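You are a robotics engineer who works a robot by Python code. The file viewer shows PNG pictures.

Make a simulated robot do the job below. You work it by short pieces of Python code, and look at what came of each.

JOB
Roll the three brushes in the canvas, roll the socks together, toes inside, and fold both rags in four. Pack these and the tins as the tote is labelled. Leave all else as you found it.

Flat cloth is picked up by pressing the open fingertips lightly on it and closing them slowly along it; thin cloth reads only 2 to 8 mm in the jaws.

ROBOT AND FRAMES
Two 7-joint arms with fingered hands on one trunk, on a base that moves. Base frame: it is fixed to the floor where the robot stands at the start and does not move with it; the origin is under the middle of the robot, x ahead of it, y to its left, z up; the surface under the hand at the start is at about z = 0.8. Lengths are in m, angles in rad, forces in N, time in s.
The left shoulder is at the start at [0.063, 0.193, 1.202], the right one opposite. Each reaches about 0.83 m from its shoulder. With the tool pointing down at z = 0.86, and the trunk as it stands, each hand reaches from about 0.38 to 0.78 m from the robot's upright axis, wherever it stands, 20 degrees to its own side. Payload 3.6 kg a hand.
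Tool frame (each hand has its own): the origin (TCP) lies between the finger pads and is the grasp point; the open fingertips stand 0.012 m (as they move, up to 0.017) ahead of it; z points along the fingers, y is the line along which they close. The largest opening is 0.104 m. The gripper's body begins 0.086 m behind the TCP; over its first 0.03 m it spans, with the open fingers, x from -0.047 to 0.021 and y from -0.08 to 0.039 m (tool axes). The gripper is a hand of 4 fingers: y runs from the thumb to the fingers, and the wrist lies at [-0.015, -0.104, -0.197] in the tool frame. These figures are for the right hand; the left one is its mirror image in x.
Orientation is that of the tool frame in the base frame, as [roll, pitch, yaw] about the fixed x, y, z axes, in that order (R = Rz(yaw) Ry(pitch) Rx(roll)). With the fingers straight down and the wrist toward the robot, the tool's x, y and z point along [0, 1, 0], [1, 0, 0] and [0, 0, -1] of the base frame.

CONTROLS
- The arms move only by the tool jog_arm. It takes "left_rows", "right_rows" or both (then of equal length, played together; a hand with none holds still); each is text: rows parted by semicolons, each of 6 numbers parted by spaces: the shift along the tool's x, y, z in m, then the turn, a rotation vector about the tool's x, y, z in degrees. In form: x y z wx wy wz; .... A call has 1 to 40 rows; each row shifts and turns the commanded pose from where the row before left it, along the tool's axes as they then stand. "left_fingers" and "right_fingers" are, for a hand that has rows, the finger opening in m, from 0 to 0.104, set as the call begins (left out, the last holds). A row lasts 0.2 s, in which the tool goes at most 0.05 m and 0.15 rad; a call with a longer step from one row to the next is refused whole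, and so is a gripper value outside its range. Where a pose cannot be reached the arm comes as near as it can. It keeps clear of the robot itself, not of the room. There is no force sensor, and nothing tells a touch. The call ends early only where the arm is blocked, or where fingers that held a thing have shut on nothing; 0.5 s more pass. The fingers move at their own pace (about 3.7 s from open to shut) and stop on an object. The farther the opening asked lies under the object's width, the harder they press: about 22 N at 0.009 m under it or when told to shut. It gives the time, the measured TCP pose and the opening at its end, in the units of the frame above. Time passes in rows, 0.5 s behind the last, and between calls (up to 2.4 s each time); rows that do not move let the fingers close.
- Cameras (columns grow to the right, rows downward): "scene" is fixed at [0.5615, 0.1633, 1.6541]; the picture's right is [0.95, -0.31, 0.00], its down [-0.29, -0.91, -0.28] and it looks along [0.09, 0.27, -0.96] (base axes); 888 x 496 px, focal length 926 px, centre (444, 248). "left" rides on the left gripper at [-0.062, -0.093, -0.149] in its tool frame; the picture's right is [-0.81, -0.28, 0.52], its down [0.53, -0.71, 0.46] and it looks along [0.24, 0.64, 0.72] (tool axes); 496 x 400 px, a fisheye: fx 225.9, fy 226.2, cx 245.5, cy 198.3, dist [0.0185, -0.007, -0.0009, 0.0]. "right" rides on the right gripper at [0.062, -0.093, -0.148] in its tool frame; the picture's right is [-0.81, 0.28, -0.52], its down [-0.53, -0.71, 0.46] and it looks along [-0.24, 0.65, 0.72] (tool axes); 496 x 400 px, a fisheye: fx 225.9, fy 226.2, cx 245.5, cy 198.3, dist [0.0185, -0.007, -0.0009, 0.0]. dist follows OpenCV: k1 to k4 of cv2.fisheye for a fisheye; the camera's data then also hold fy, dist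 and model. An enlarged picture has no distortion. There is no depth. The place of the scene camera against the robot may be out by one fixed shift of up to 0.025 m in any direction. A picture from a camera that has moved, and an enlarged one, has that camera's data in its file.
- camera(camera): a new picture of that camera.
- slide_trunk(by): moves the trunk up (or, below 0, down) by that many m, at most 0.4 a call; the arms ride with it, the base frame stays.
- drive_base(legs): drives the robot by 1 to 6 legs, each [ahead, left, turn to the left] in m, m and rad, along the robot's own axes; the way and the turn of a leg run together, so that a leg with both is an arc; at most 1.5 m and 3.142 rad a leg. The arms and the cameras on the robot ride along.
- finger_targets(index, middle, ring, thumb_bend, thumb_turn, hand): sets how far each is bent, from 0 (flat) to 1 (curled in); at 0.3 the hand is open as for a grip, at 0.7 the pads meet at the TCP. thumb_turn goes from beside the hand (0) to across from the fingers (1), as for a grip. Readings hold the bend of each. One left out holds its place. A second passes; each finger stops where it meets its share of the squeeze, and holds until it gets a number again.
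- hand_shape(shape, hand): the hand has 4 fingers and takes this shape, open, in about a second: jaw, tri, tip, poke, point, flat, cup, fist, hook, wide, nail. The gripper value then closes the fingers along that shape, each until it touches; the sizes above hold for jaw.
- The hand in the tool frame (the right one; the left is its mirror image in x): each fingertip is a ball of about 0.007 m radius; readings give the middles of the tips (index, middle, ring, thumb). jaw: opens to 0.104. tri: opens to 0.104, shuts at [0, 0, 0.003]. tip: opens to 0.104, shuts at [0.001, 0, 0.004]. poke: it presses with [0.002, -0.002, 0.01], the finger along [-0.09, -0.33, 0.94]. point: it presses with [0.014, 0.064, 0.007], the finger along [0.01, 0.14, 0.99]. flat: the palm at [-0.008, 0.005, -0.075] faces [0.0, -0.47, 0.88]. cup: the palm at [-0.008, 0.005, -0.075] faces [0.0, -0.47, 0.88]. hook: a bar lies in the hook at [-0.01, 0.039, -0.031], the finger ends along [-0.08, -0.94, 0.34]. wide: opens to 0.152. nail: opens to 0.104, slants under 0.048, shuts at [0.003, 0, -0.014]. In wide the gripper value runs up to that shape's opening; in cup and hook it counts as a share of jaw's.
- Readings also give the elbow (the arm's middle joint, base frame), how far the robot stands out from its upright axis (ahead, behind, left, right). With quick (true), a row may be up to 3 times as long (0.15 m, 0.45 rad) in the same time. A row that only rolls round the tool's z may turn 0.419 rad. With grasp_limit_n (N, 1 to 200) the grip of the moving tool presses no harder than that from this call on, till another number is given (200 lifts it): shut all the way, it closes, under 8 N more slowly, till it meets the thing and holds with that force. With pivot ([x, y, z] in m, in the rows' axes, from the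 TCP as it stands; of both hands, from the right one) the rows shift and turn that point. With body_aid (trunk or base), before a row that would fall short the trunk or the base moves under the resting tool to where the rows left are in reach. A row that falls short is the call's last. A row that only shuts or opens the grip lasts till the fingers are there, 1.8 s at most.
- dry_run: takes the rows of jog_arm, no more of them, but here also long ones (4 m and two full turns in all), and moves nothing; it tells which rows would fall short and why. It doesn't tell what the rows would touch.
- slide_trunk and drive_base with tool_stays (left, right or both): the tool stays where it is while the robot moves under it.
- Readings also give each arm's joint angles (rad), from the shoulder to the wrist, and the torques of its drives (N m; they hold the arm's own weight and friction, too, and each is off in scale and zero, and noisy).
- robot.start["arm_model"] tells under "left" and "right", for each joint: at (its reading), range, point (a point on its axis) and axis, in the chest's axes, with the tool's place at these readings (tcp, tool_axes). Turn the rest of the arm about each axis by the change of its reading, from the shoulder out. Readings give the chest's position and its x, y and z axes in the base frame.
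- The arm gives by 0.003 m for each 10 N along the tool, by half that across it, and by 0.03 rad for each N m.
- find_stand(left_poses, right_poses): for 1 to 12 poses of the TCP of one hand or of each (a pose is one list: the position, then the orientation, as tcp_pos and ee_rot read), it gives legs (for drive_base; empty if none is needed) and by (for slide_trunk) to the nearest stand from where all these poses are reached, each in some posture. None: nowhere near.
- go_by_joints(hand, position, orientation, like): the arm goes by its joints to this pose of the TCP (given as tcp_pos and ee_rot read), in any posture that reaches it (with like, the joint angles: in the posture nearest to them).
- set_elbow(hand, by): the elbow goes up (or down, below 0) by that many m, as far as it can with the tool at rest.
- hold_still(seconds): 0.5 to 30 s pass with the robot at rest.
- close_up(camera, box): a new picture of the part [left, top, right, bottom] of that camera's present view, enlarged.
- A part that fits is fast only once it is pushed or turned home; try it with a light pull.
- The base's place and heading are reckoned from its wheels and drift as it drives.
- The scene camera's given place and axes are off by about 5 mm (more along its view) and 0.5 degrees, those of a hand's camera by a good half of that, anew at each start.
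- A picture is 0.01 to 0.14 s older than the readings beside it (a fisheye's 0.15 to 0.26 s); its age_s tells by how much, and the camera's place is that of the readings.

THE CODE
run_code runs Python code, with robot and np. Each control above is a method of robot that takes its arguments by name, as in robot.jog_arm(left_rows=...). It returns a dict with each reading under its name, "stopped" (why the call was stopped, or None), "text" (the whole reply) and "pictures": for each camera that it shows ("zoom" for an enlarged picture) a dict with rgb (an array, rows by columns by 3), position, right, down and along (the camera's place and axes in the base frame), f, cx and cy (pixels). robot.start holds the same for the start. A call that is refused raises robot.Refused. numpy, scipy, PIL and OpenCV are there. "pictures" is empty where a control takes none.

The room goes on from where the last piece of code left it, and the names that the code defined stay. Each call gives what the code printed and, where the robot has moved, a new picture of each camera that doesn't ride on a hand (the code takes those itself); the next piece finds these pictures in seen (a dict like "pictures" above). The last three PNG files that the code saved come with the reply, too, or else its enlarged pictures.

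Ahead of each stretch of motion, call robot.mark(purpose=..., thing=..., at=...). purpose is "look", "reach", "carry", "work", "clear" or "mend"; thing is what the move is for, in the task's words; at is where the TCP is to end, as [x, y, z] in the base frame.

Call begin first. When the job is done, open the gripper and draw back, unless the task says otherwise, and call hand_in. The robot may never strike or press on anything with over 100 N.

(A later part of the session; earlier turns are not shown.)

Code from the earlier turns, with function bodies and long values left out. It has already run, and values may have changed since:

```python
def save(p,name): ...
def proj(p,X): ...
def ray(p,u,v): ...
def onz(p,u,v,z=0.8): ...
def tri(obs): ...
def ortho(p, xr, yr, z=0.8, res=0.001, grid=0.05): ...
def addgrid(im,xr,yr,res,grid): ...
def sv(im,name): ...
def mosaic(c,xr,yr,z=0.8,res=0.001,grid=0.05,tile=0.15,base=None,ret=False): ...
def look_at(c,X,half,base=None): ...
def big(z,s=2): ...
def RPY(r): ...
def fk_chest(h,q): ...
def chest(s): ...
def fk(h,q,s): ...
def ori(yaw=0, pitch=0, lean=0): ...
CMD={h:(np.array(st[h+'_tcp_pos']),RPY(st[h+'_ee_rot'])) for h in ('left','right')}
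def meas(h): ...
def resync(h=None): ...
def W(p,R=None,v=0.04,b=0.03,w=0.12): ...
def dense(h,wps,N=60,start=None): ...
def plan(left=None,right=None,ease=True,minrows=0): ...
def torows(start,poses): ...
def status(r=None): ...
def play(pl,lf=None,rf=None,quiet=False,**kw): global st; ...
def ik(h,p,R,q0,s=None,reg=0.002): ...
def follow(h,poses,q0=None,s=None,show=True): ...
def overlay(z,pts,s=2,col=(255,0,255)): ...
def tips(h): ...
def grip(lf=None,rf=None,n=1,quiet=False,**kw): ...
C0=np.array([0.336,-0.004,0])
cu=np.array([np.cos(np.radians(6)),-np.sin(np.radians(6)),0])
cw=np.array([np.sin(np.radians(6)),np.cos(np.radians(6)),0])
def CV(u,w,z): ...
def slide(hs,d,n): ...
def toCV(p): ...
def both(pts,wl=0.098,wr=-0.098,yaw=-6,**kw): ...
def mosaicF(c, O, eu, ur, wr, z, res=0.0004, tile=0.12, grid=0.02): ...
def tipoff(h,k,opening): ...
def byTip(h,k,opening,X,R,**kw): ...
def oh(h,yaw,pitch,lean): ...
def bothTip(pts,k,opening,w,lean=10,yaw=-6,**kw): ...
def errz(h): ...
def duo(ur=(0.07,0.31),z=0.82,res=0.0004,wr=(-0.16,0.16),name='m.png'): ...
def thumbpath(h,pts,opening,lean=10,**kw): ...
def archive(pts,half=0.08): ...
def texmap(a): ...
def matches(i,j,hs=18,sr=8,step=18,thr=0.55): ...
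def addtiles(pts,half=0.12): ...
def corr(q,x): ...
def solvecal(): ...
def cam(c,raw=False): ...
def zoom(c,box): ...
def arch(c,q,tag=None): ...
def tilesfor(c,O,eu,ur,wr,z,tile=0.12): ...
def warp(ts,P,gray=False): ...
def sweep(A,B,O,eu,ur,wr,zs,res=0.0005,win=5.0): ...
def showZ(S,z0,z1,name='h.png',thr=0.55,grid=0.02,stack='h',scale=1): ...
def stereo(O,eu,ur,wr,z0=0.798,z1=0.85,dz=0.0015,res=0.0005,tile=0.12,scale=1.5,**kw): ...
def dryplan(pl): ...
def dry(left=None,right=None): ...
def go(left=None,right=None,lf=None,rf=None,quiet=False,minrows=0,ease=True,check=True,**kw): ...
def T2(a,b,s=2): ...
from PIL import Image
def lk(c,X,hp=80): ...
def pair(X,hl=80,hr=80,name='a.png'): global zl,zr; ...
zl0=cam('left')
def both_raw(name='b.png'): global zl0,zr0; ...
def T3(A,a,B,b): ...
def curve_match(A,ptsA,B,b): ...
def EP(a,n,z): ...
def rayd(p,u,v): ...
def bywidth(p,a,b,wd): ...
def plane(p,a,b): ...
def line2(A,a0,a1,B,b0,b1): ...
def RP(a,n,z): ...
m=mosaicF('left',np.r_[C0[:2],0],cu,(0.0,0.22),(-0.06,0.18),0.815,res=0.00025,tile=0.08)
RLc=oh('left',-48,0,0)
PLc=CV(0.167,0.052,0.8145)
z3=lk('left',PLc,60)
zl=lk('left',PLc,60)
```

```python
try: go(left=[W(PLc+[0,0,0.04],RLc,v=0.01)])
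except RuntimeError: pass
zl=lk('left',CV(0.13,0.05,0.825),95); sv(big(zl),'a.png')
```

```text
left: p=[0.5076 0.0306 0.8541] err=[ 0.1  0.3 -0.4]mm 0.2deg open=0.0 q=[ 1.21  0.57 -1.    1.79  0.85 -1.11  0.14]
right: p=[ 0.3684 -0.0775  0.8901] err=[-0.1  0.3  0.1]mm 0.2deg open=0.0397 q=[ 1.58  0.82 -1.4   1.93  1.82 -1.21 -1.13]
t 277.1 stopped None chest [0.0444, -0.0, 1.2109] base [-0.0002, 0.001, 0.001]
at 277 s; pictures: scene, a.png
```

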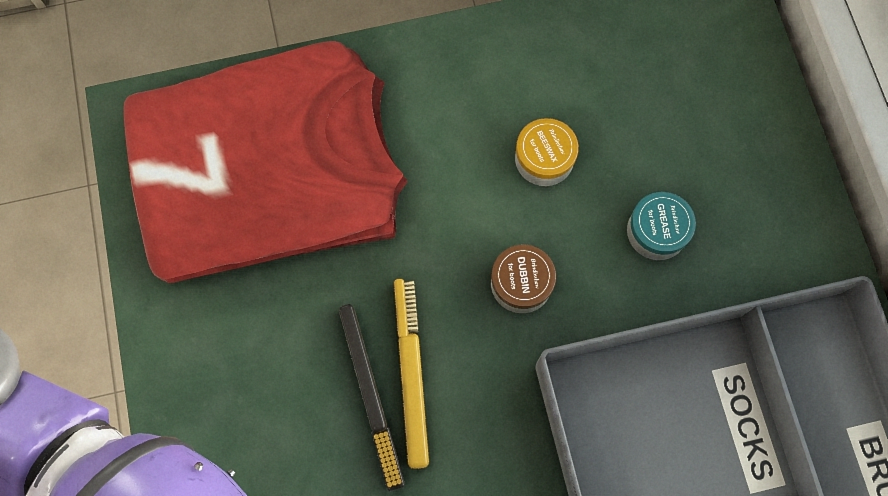

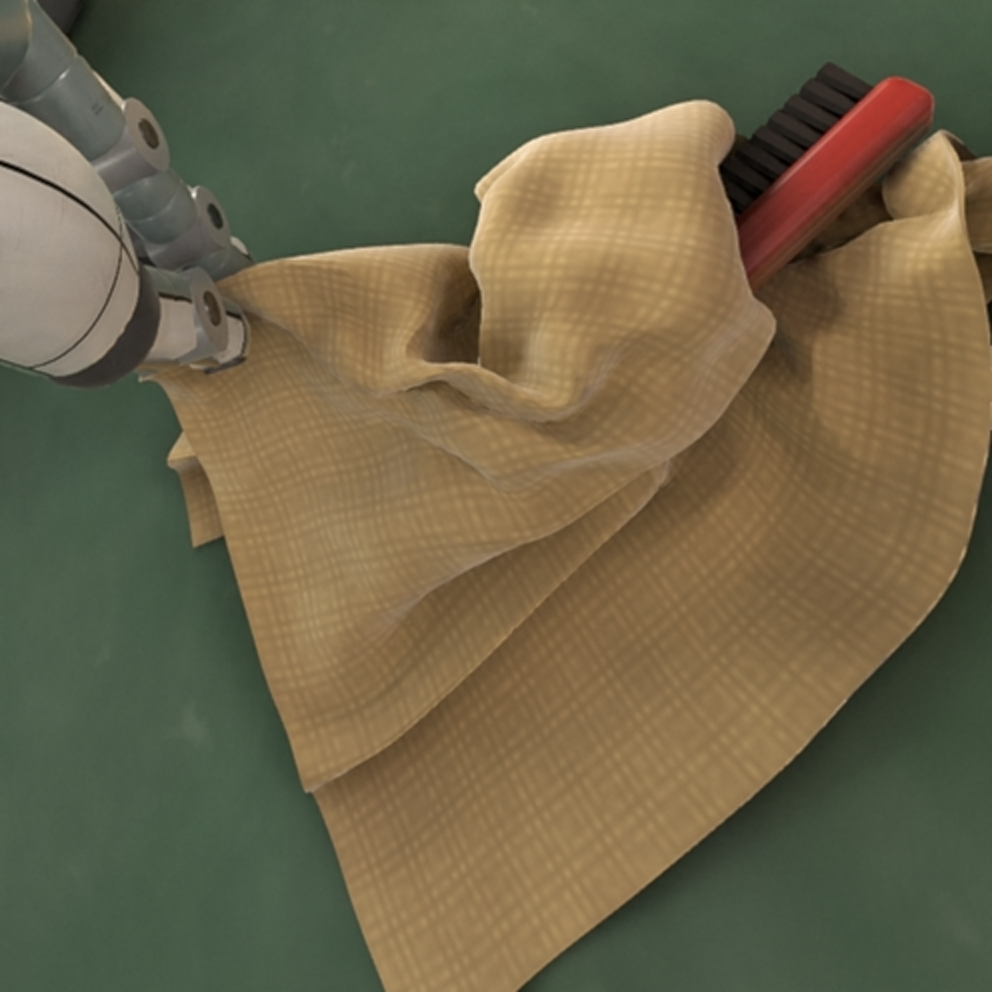

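```python
try: go(left=[W([0.535,0.085,0.92],oh('left',-40,0,0),v=0.015)])
except RuntimeError: pass
pair(CV(0.12,0.04,0.84),100,100); both_raw()
```

```text
left: p=[0.5349 0.0853 0.9201] err=[-0.1  0.3  0.1]mm 0.2deg open=0.0 q=[ 1.3   0.66 -0.89  1.83  0.95 -1.23  0.2 ]
right: p=[ 0.3685 -0.0776  0.89  ] err=[0.  0.2 0. ]mm 0.2deg open=0.0397 q=[ 1.58  0.82 -1.4   1.93  1.82 -1.21 -1.13]
t 278.9 stopped None chest [0.0445, -0.0001, 1.2109] base [-0.0002, 0.001, 0.001]
right pic starts at col 992 (992, 992, 3) (992, 992, 3)
at 279 s; pictures: scene, a.png, b.png
```

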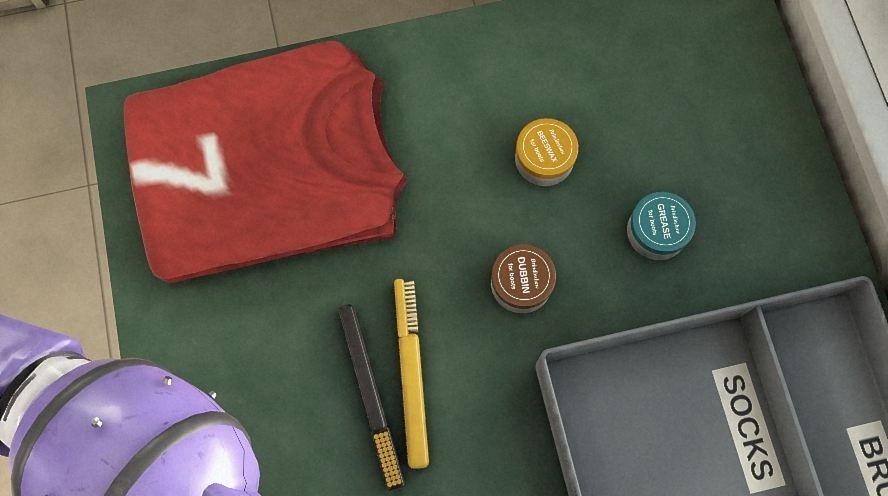

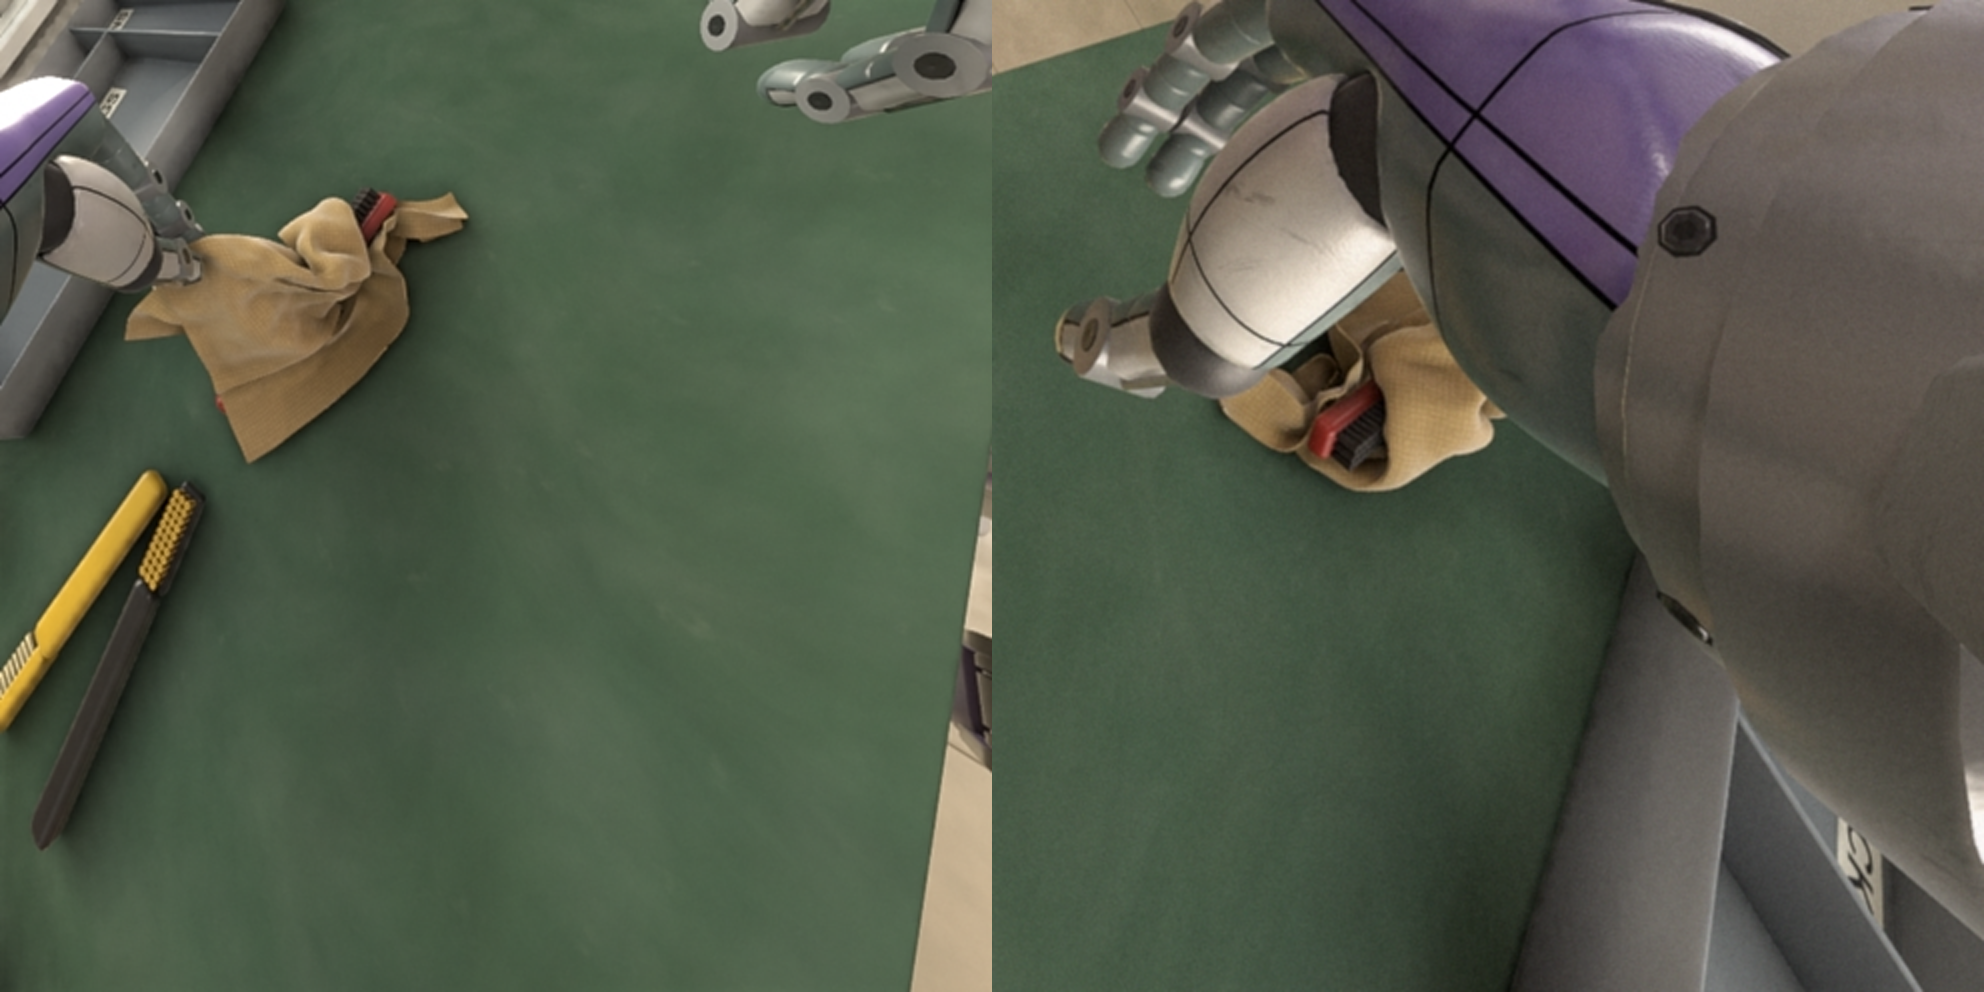

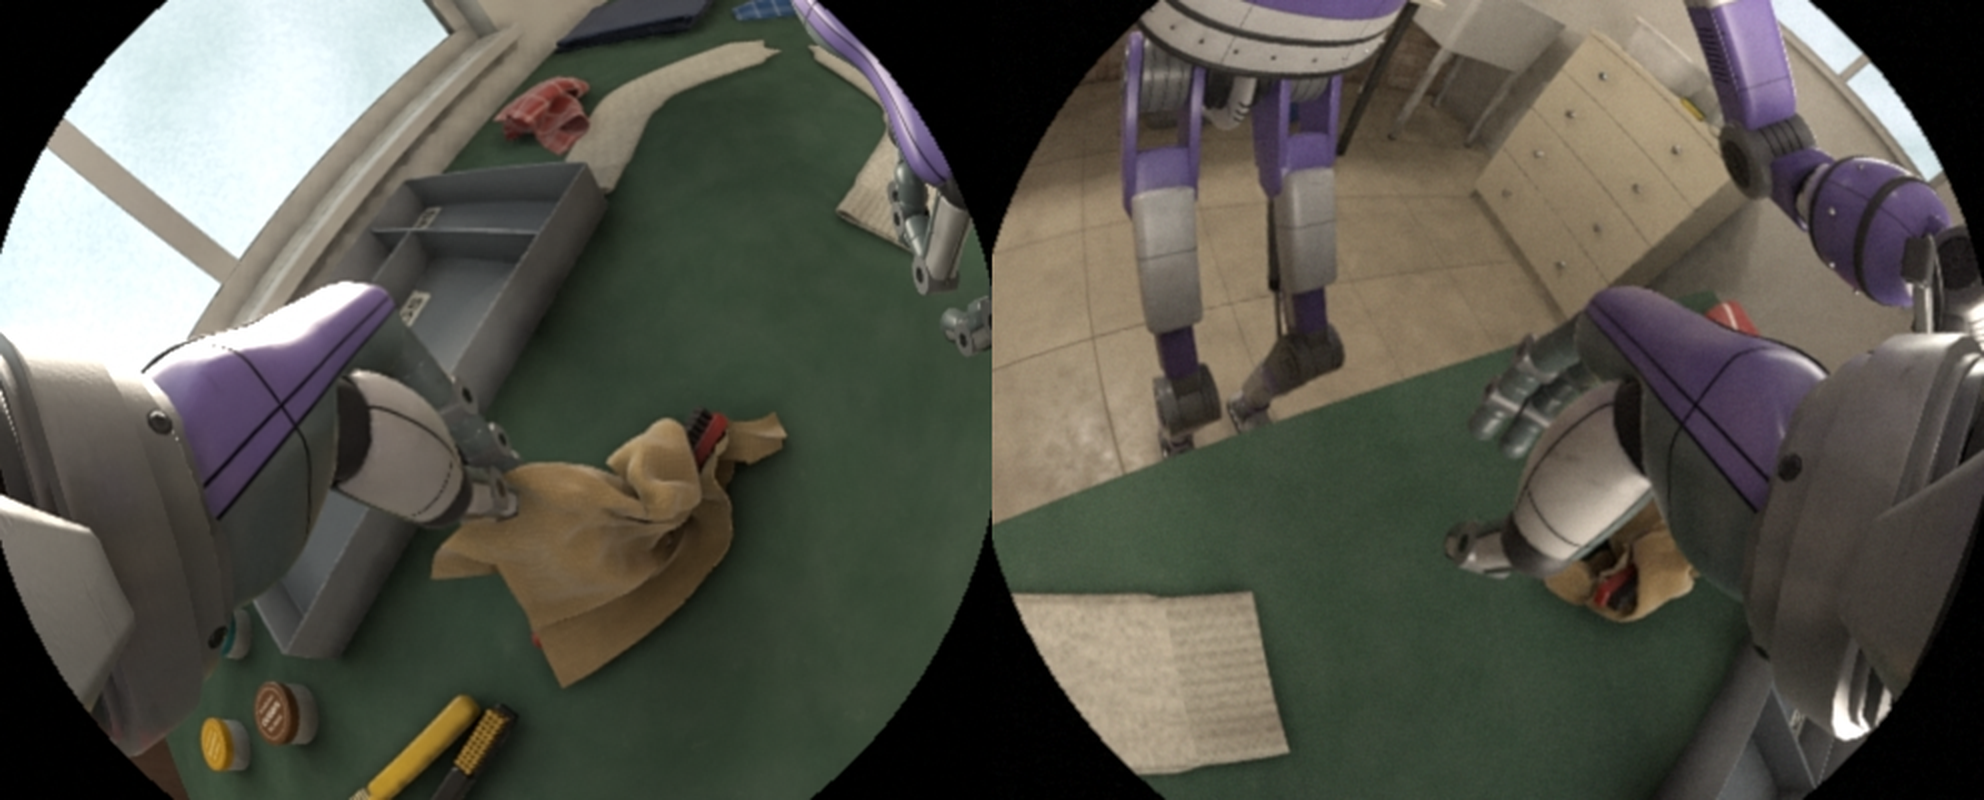

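```python
zl=zoom('left',[315,185,405,275]); zr=zoom('right',[265,250,355,340])
Image.fromarray(np.hstack([np.array(big(zl)),np.array(big(zr))]).astype(np.uint8)).save('a.png')
```

```text
at 279 s; pictures: a.png
```

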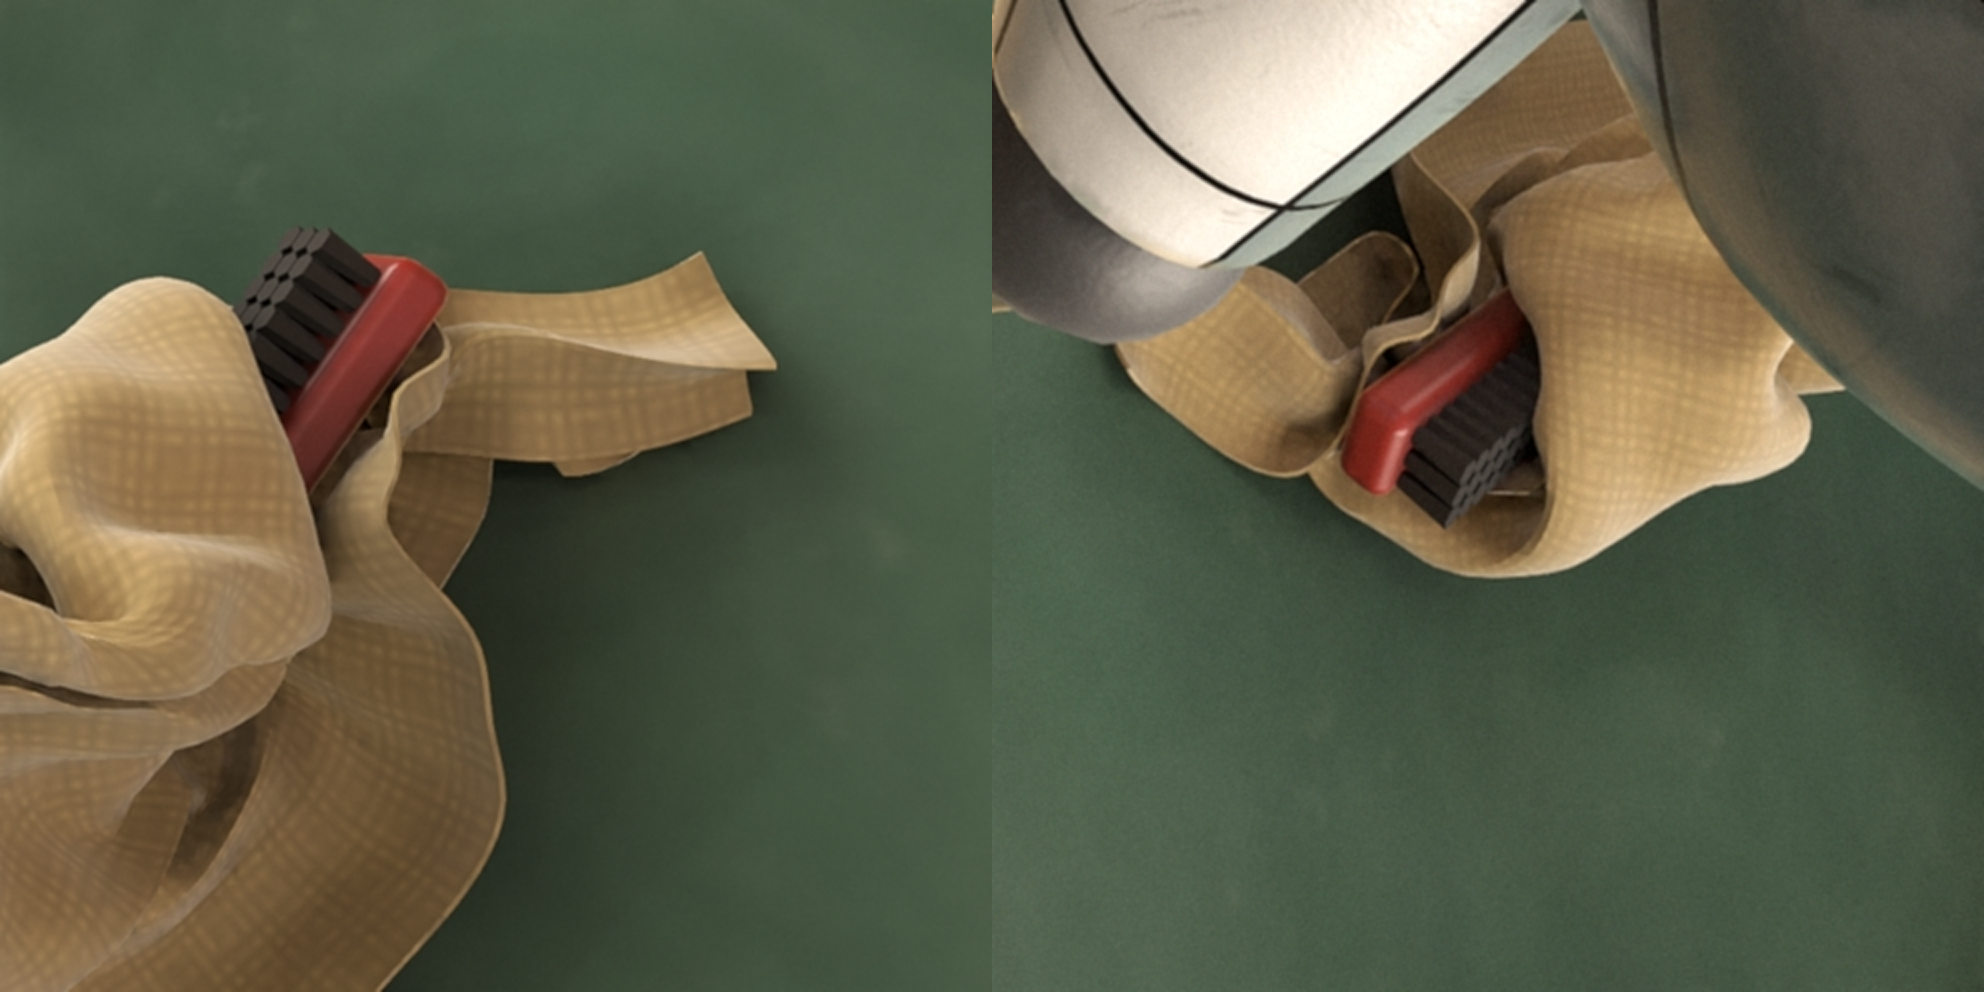

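```python
print('head',T3(zl,(408,262),zr,(410,420)))
print('bristle',T3(zl,(328,230),zr,(470,470)))
print('end',np.round(toCV(onz(zl0,537/2,640/2,0.81)),3), 'tcp',np.round(toCV(meas('left')[0]),3))
try: go(left=[W([0.522,0.068,0.968],oh('left',-40,0,4),v=0.012)])
except RuntimeError: pass
pair(CV(0.15,0.04,0.85),70,70); both_raw()
```

```text
head (array([0.1405, 0.0162, 0.8343]), array([0.0004, 0.0004]))
bristle (array([0.1495, 0.0171, 0.839 ]), array([0.0005, 0.0005]))
end [0.179 0.179 0.81 ] tcp [0.188 0.11  0.92 ]
left: p=[0.5224 0.0685 0.9679] err=[ 0.4  0.5 -0.1]mm 0.3deg open=0.0 q=[ 1.36  0.64 -0.84  1.88  1.04 -1.34  0.27]
right: p=[ 0.3684 -0.0775  0.89  ] err=[-0.1  0.3  0. ]mm 0.2deg open=0.0397 q=[ 1.58  0.82 -1.4   1.93  1.82 -1.21 -1.13]
t 280.9 stopped None chest [0.0444, -0.0, 1.2109] base [-0.0002, 0.001, 0.001]
right pic starts at col 992 (992, 992, 3) (992, 992, 3)
at 281 s; pictures: scene, a.png, b.png
```

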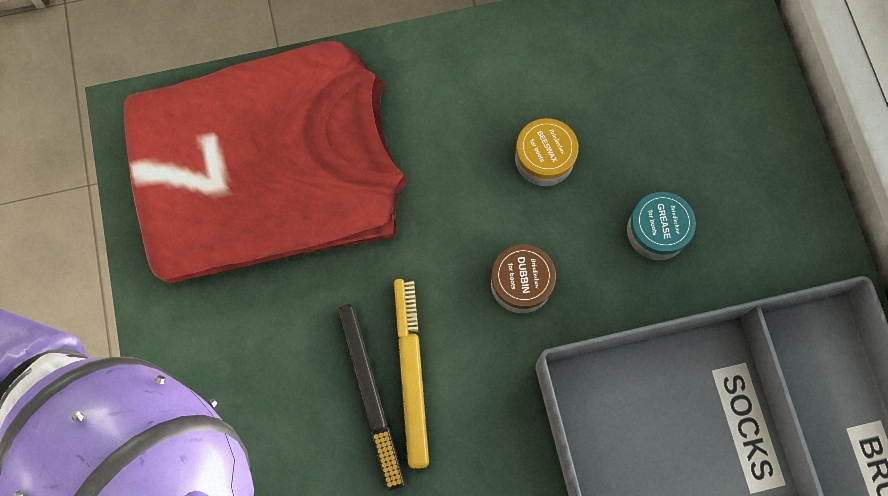

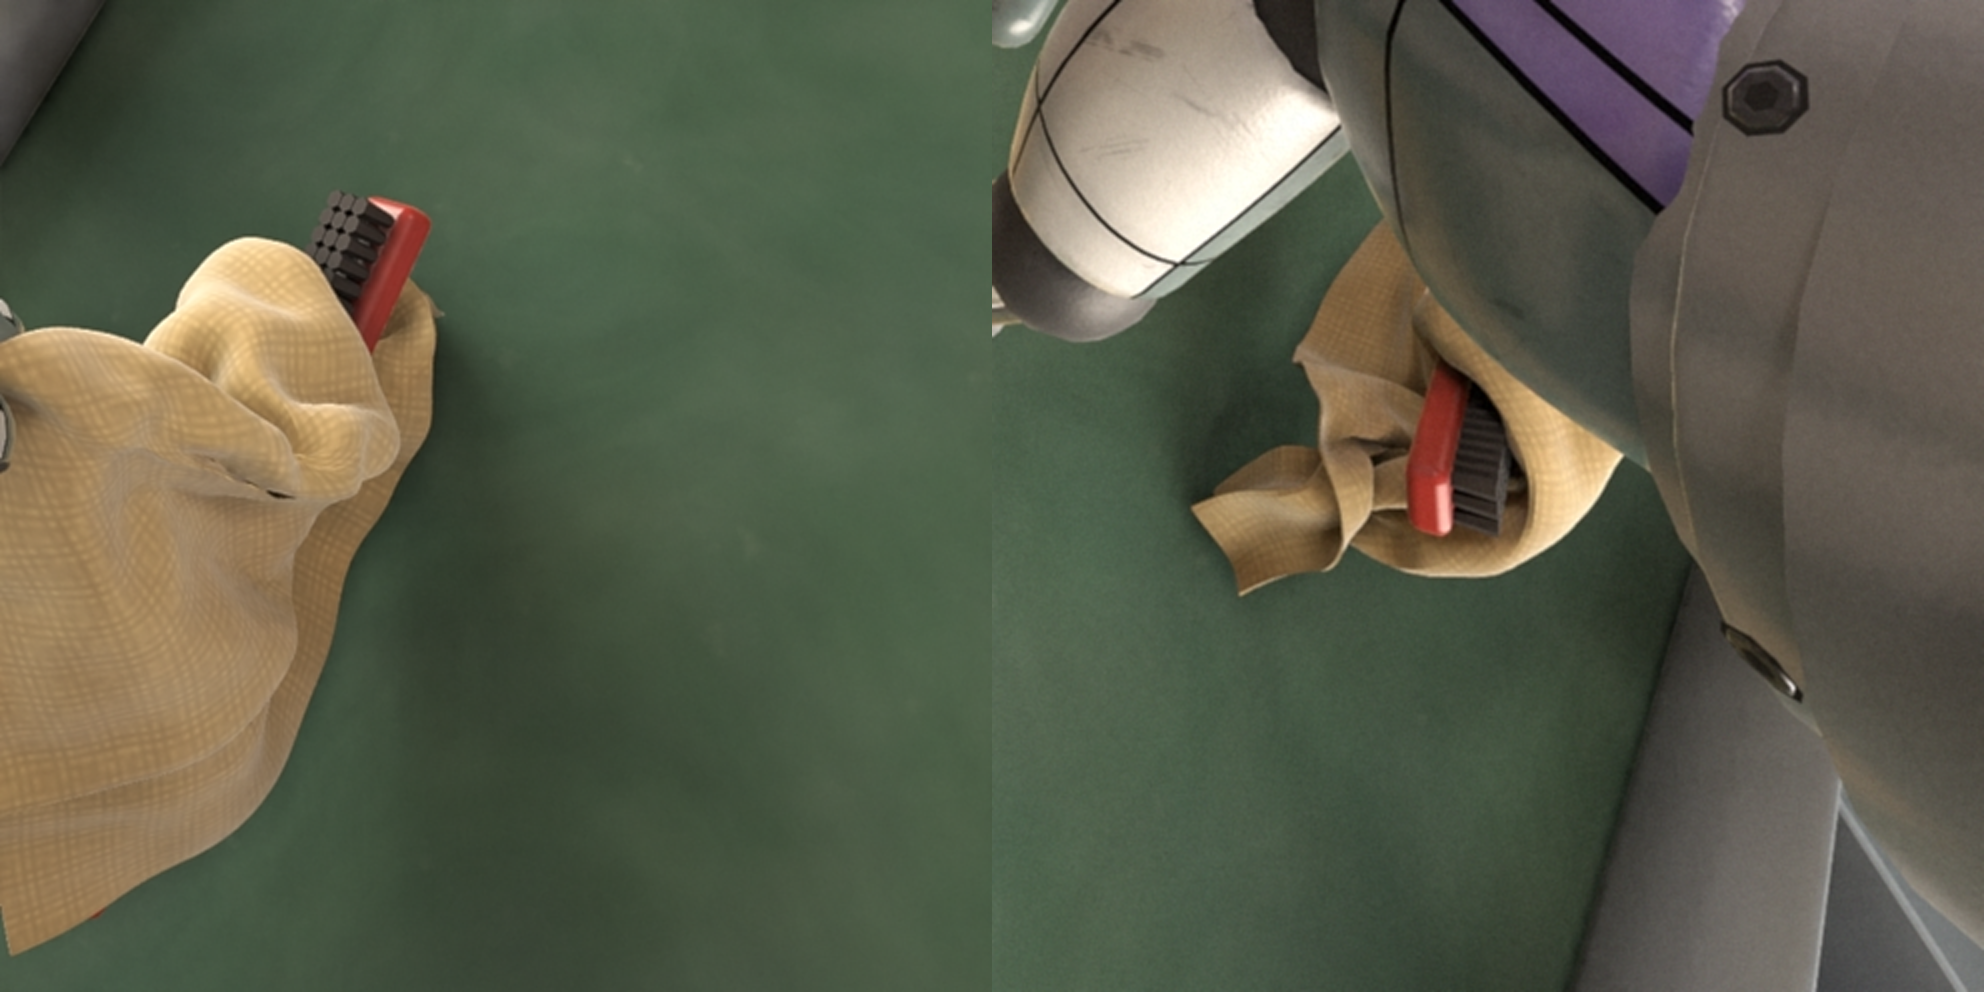

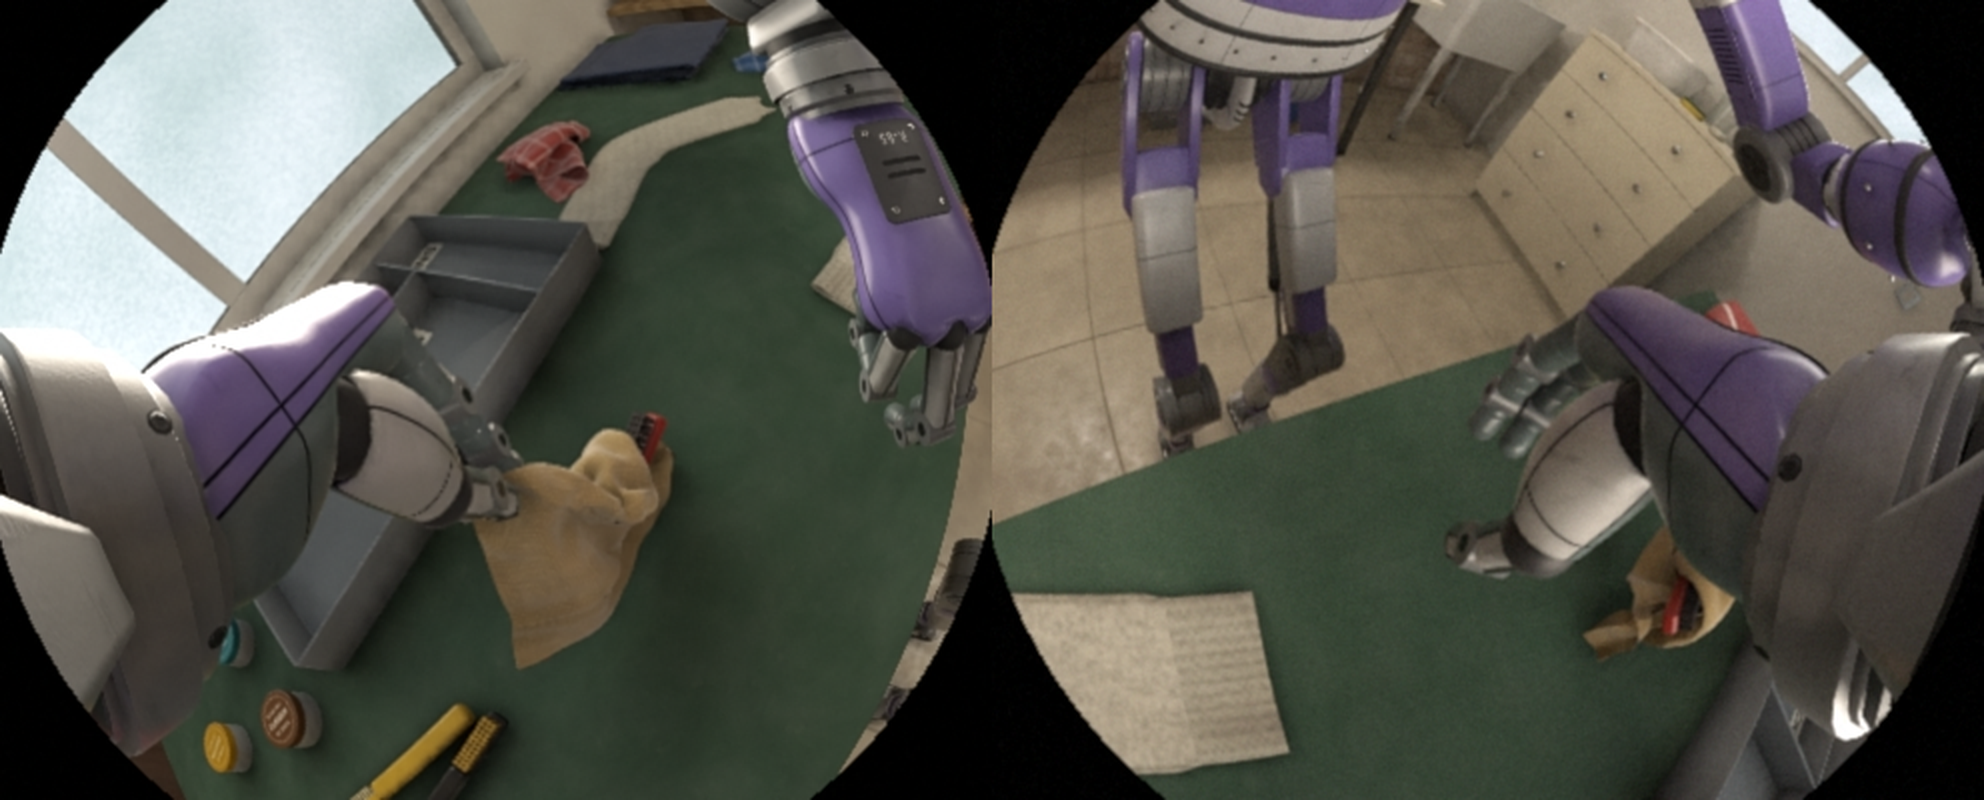

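```python
print('top corner',T3(zl,(415,213),zr,(448,480)))
print('bristle',T3(zl,(362,203),zr,(505,500)))
print('neck',T3(zl,(367,340),zr,(465,375)))
print('cloth far',T3(zl,(300,245),zr,(537,480)))
for zz in [0.81,0.82]: print('end',np.round(toCV(onz(zl,97/2,912/2,zz)),3))
```

```text
top corner (array([0.1588, 0.0045, 0.883 ]), array([0.0015, 0.0015]))
bristle (array([0.1668, 0.0091, 0.8897]), array([0.0012, 0.0012]))
neck (array([0.1539, 0.0339, 0.8798]), array([0.0004, 0.0004]))
cloth far (array([0.1729, 0.0232, 0.8893]), array([0., 0.]))
end [0.168 0.169 0.81 ]
end [0.165 0.166 0.82 ]
at 281 s; pictures: none, as the robot has not moved
```

```python
print('low corner',T3(zl,(375,199),zr,(452,530)))
print('low bristle',T3(zl,(332,193),zr,(504,534)))
print('top back',T3(zl,(430,218),zr,(422,468)))
def poseR(yaw,pitch,lean): return oh('right',yaw,pitch,lean)
Gr=CV(0.167,0.012,0.877)
for pit in [20,30,40]:
  for ln in [15,25]:
    Rr=oh('right',-8,pit,ln)
    print(pit,ln,dry(None,[W(CV(0.08,-0.08,0.90),oh('right',55,10,8),w=0.14),W(CV(0.15,-0.04,0.895),Rr,w=0.14),W(Gr,Rr)]))
```

```text
low corner (array([0.1692, 0.0029, 0.8783]), array([0.001, 0.001]))
low bristle (array([0.1744, 0.0082, 0.8857]), array([0.0003, 0.0003]))
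top back (array([0.156 , 0.0034, 0.8797]), array([0.0007, 0.0007]))
20 15 True
20 25 True
30 15 True
30 25 True
40 15 True
40 25 True
at 281 s; pictures: scene
```

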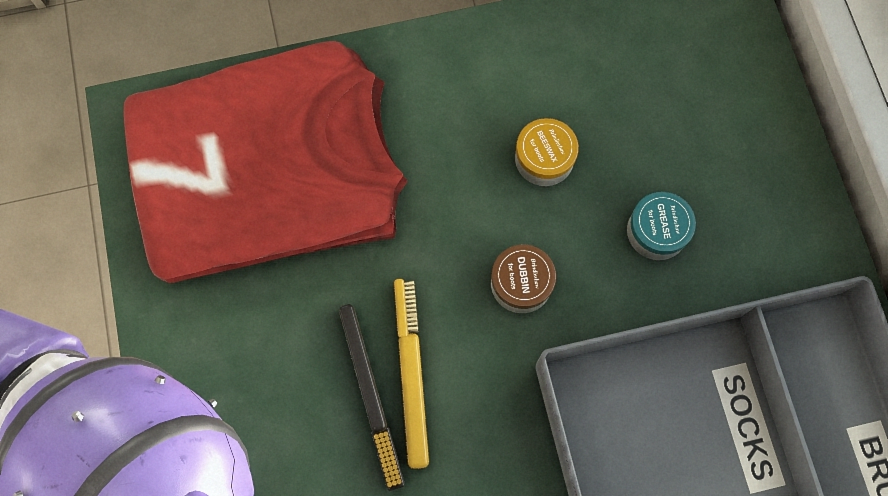

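```python
Rr=oh('right',-8,-12,14)
Gr=CV(0.1645,0.012,0.8725)
robot.mark(purpose='mend',thing='red brush',at=list(map(float,Gr)))
Rw=[W(CV(0.08,-0.09,0.895),oh('right',55,0,5),w=0.14),W(CV(0.163,-0.03,0.885),Rr,w=0.14,b=0.015),W(Gr,Rr,v=0.012)]
go(right=Rw,rf=0.034)
pair(Gr,50,55)
```

```text
left: p=[0.5224 0.0684 0.9678] err=[ 0.4  0.4 -0.2]mm 0.3deg open=0.0 q=[ 1.36  0.64 -0.84  1.88  1.04 -1.34  0.27]
right: p=[ 0.5013 -0.009   0.8719] err=[ 0.4  0.3 -0.6]mm 0.3deg open=0.0347 q=[ 1.48  0.52 -1.32  1.84  0.72 -1.38  1.5 ]
t 286.1 stopped None chest [0.0443, -0.0001, 1.2112] base [-0.0002, 0.001, 0.001]
right pic starts at col 992 (992, 992, 3) (992, 992, 3)
at 286 s; pictures: scene, a.png
```

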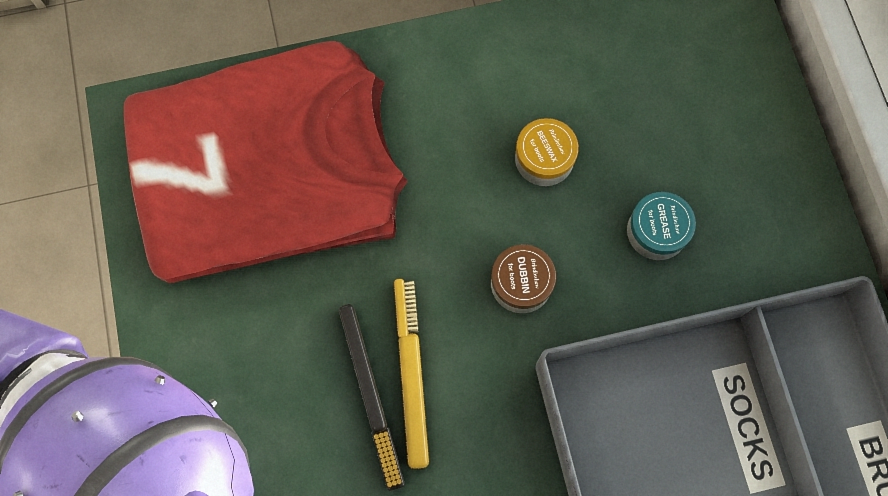

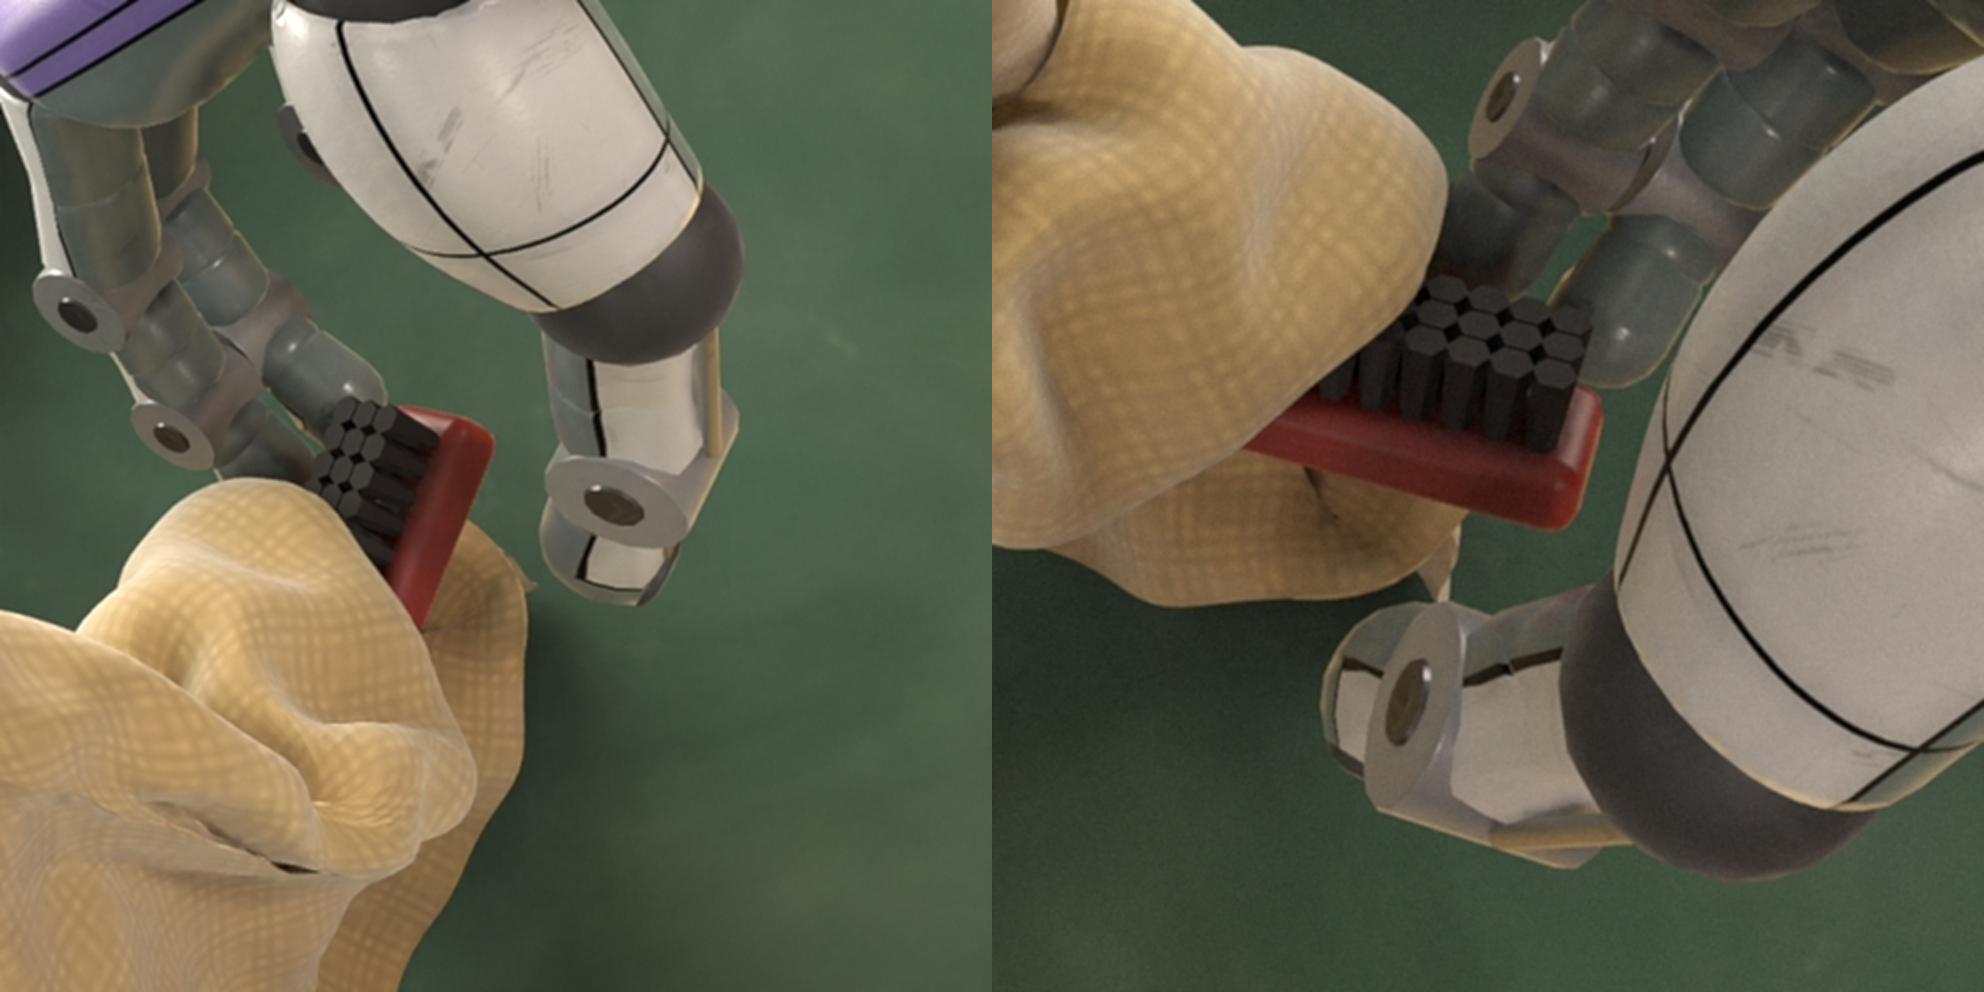

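```python
try: grip(rf=0.0,n=2,grasp_limit_n=11)
except RuntimeError: pass
pair(Gr,50,55)
```

```text
left: p=[0.5224 0.0684 0.9676] err=[ 0.4  0.4 -0.4]mm 0.3deg open=0.0 q=[ 1.36  0.64 -0.84  1.88  1.04 -1.34  0.27]
right: p=[ 0.5014 -0.009   0.8721] err=[ 0.5  0.3 -0.4]mm 0.2deg open=0.0086 q=[ 1.48  0.52 -1.32  1.84  0.72 -1.38  1.5 ]
t 288.5 stopped None chest [0.0443, -0.0, 1.2112] base [-0.0002, 0.001, 0.001]
right pic starts at col 992 (992, 992, 3) (992, 992, 3)
at 289 s; pictures: scene, a.png
```

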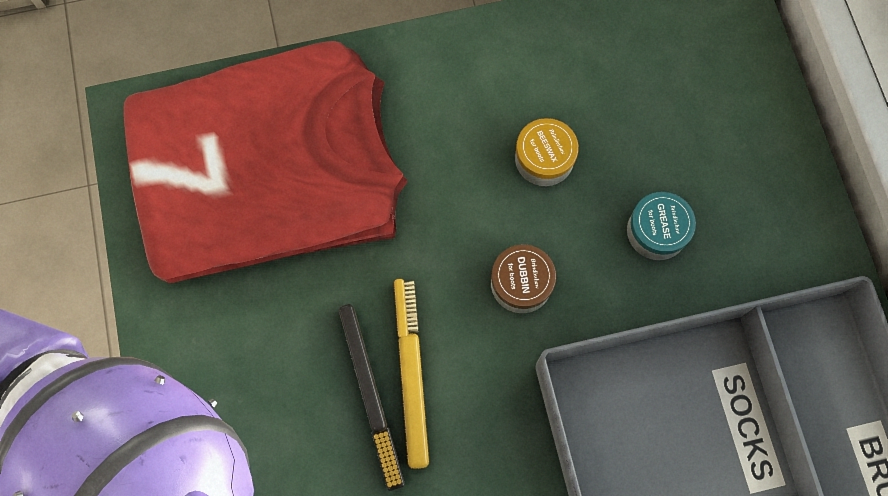

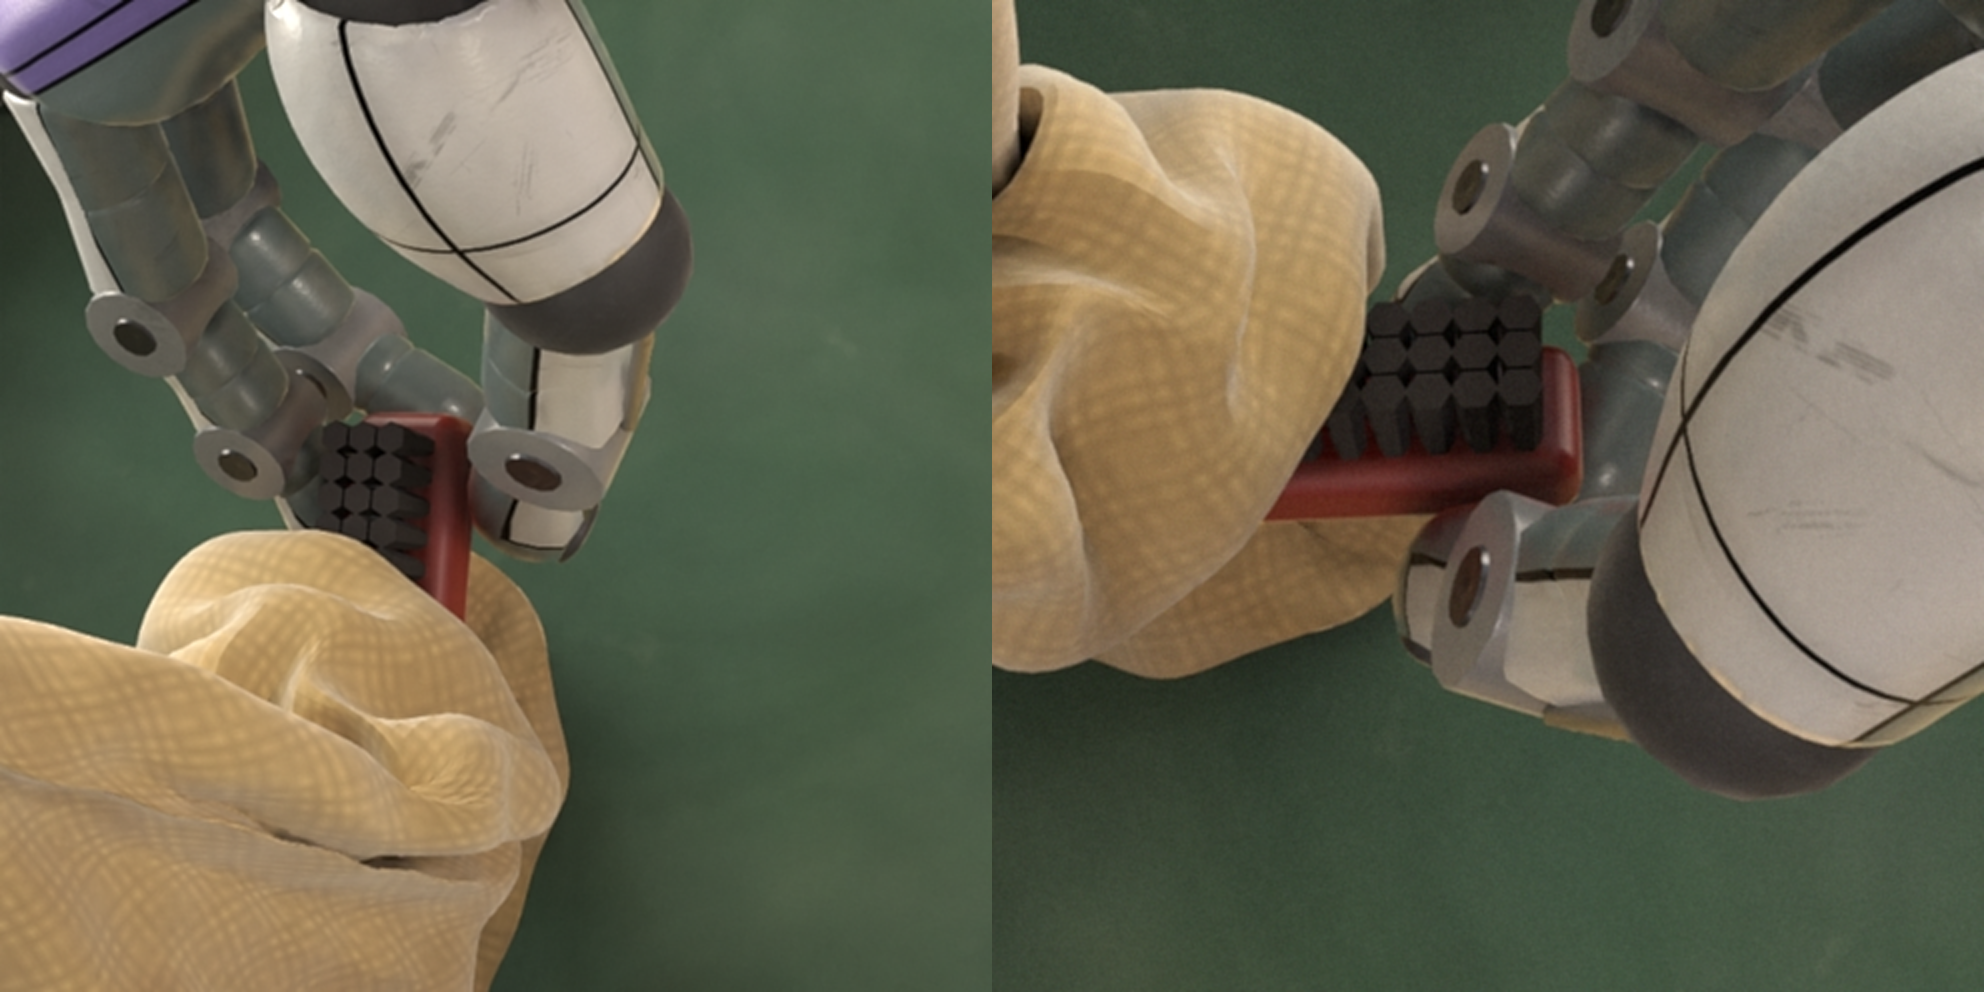

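```python
pR=CMD['right'][0].copy()
try: go(left=[W(CV(0.16,0.135,0.93),oh('left',-25,0,6),v=0.012),W(CV(0.14,0.15,0.875),oh('left',-10,0,8),v=0.012)],
        right=[W(pR+np.r_[(0.006*cu-0.025*cw)[:2],0.003],Rr,v=0.003)])
except RuntimeError: pass
pair(CV(0.15,0.04,0.86),85,85); both_raw()
```

```text
left: p=[0.4916 0.1307 0.8751] err=[0.7 0.2 0.1]mm 0.5deg open=0.0 q=[ 1.01  0.81 -0.8   2.06  0.63 -1.23  0.82]
right: p=[ 0.5046 -0.0345  0.875 ] err=[ 0.4  0.3 -0.5]mm 0.3deg open=0.0071 q=[ 1.47  0.6  -1.3   1.87  0.75 -1.36  1.46]
t 292.1 stopped None chest [0.0444, -0.0, 1.2108] base [-0.0002, 0.001, 0.001]
right pic starts at col 992 (992, 992, 3) (992, 992, 3)
at 294 s; pictures: scene, a.png, b.png
```

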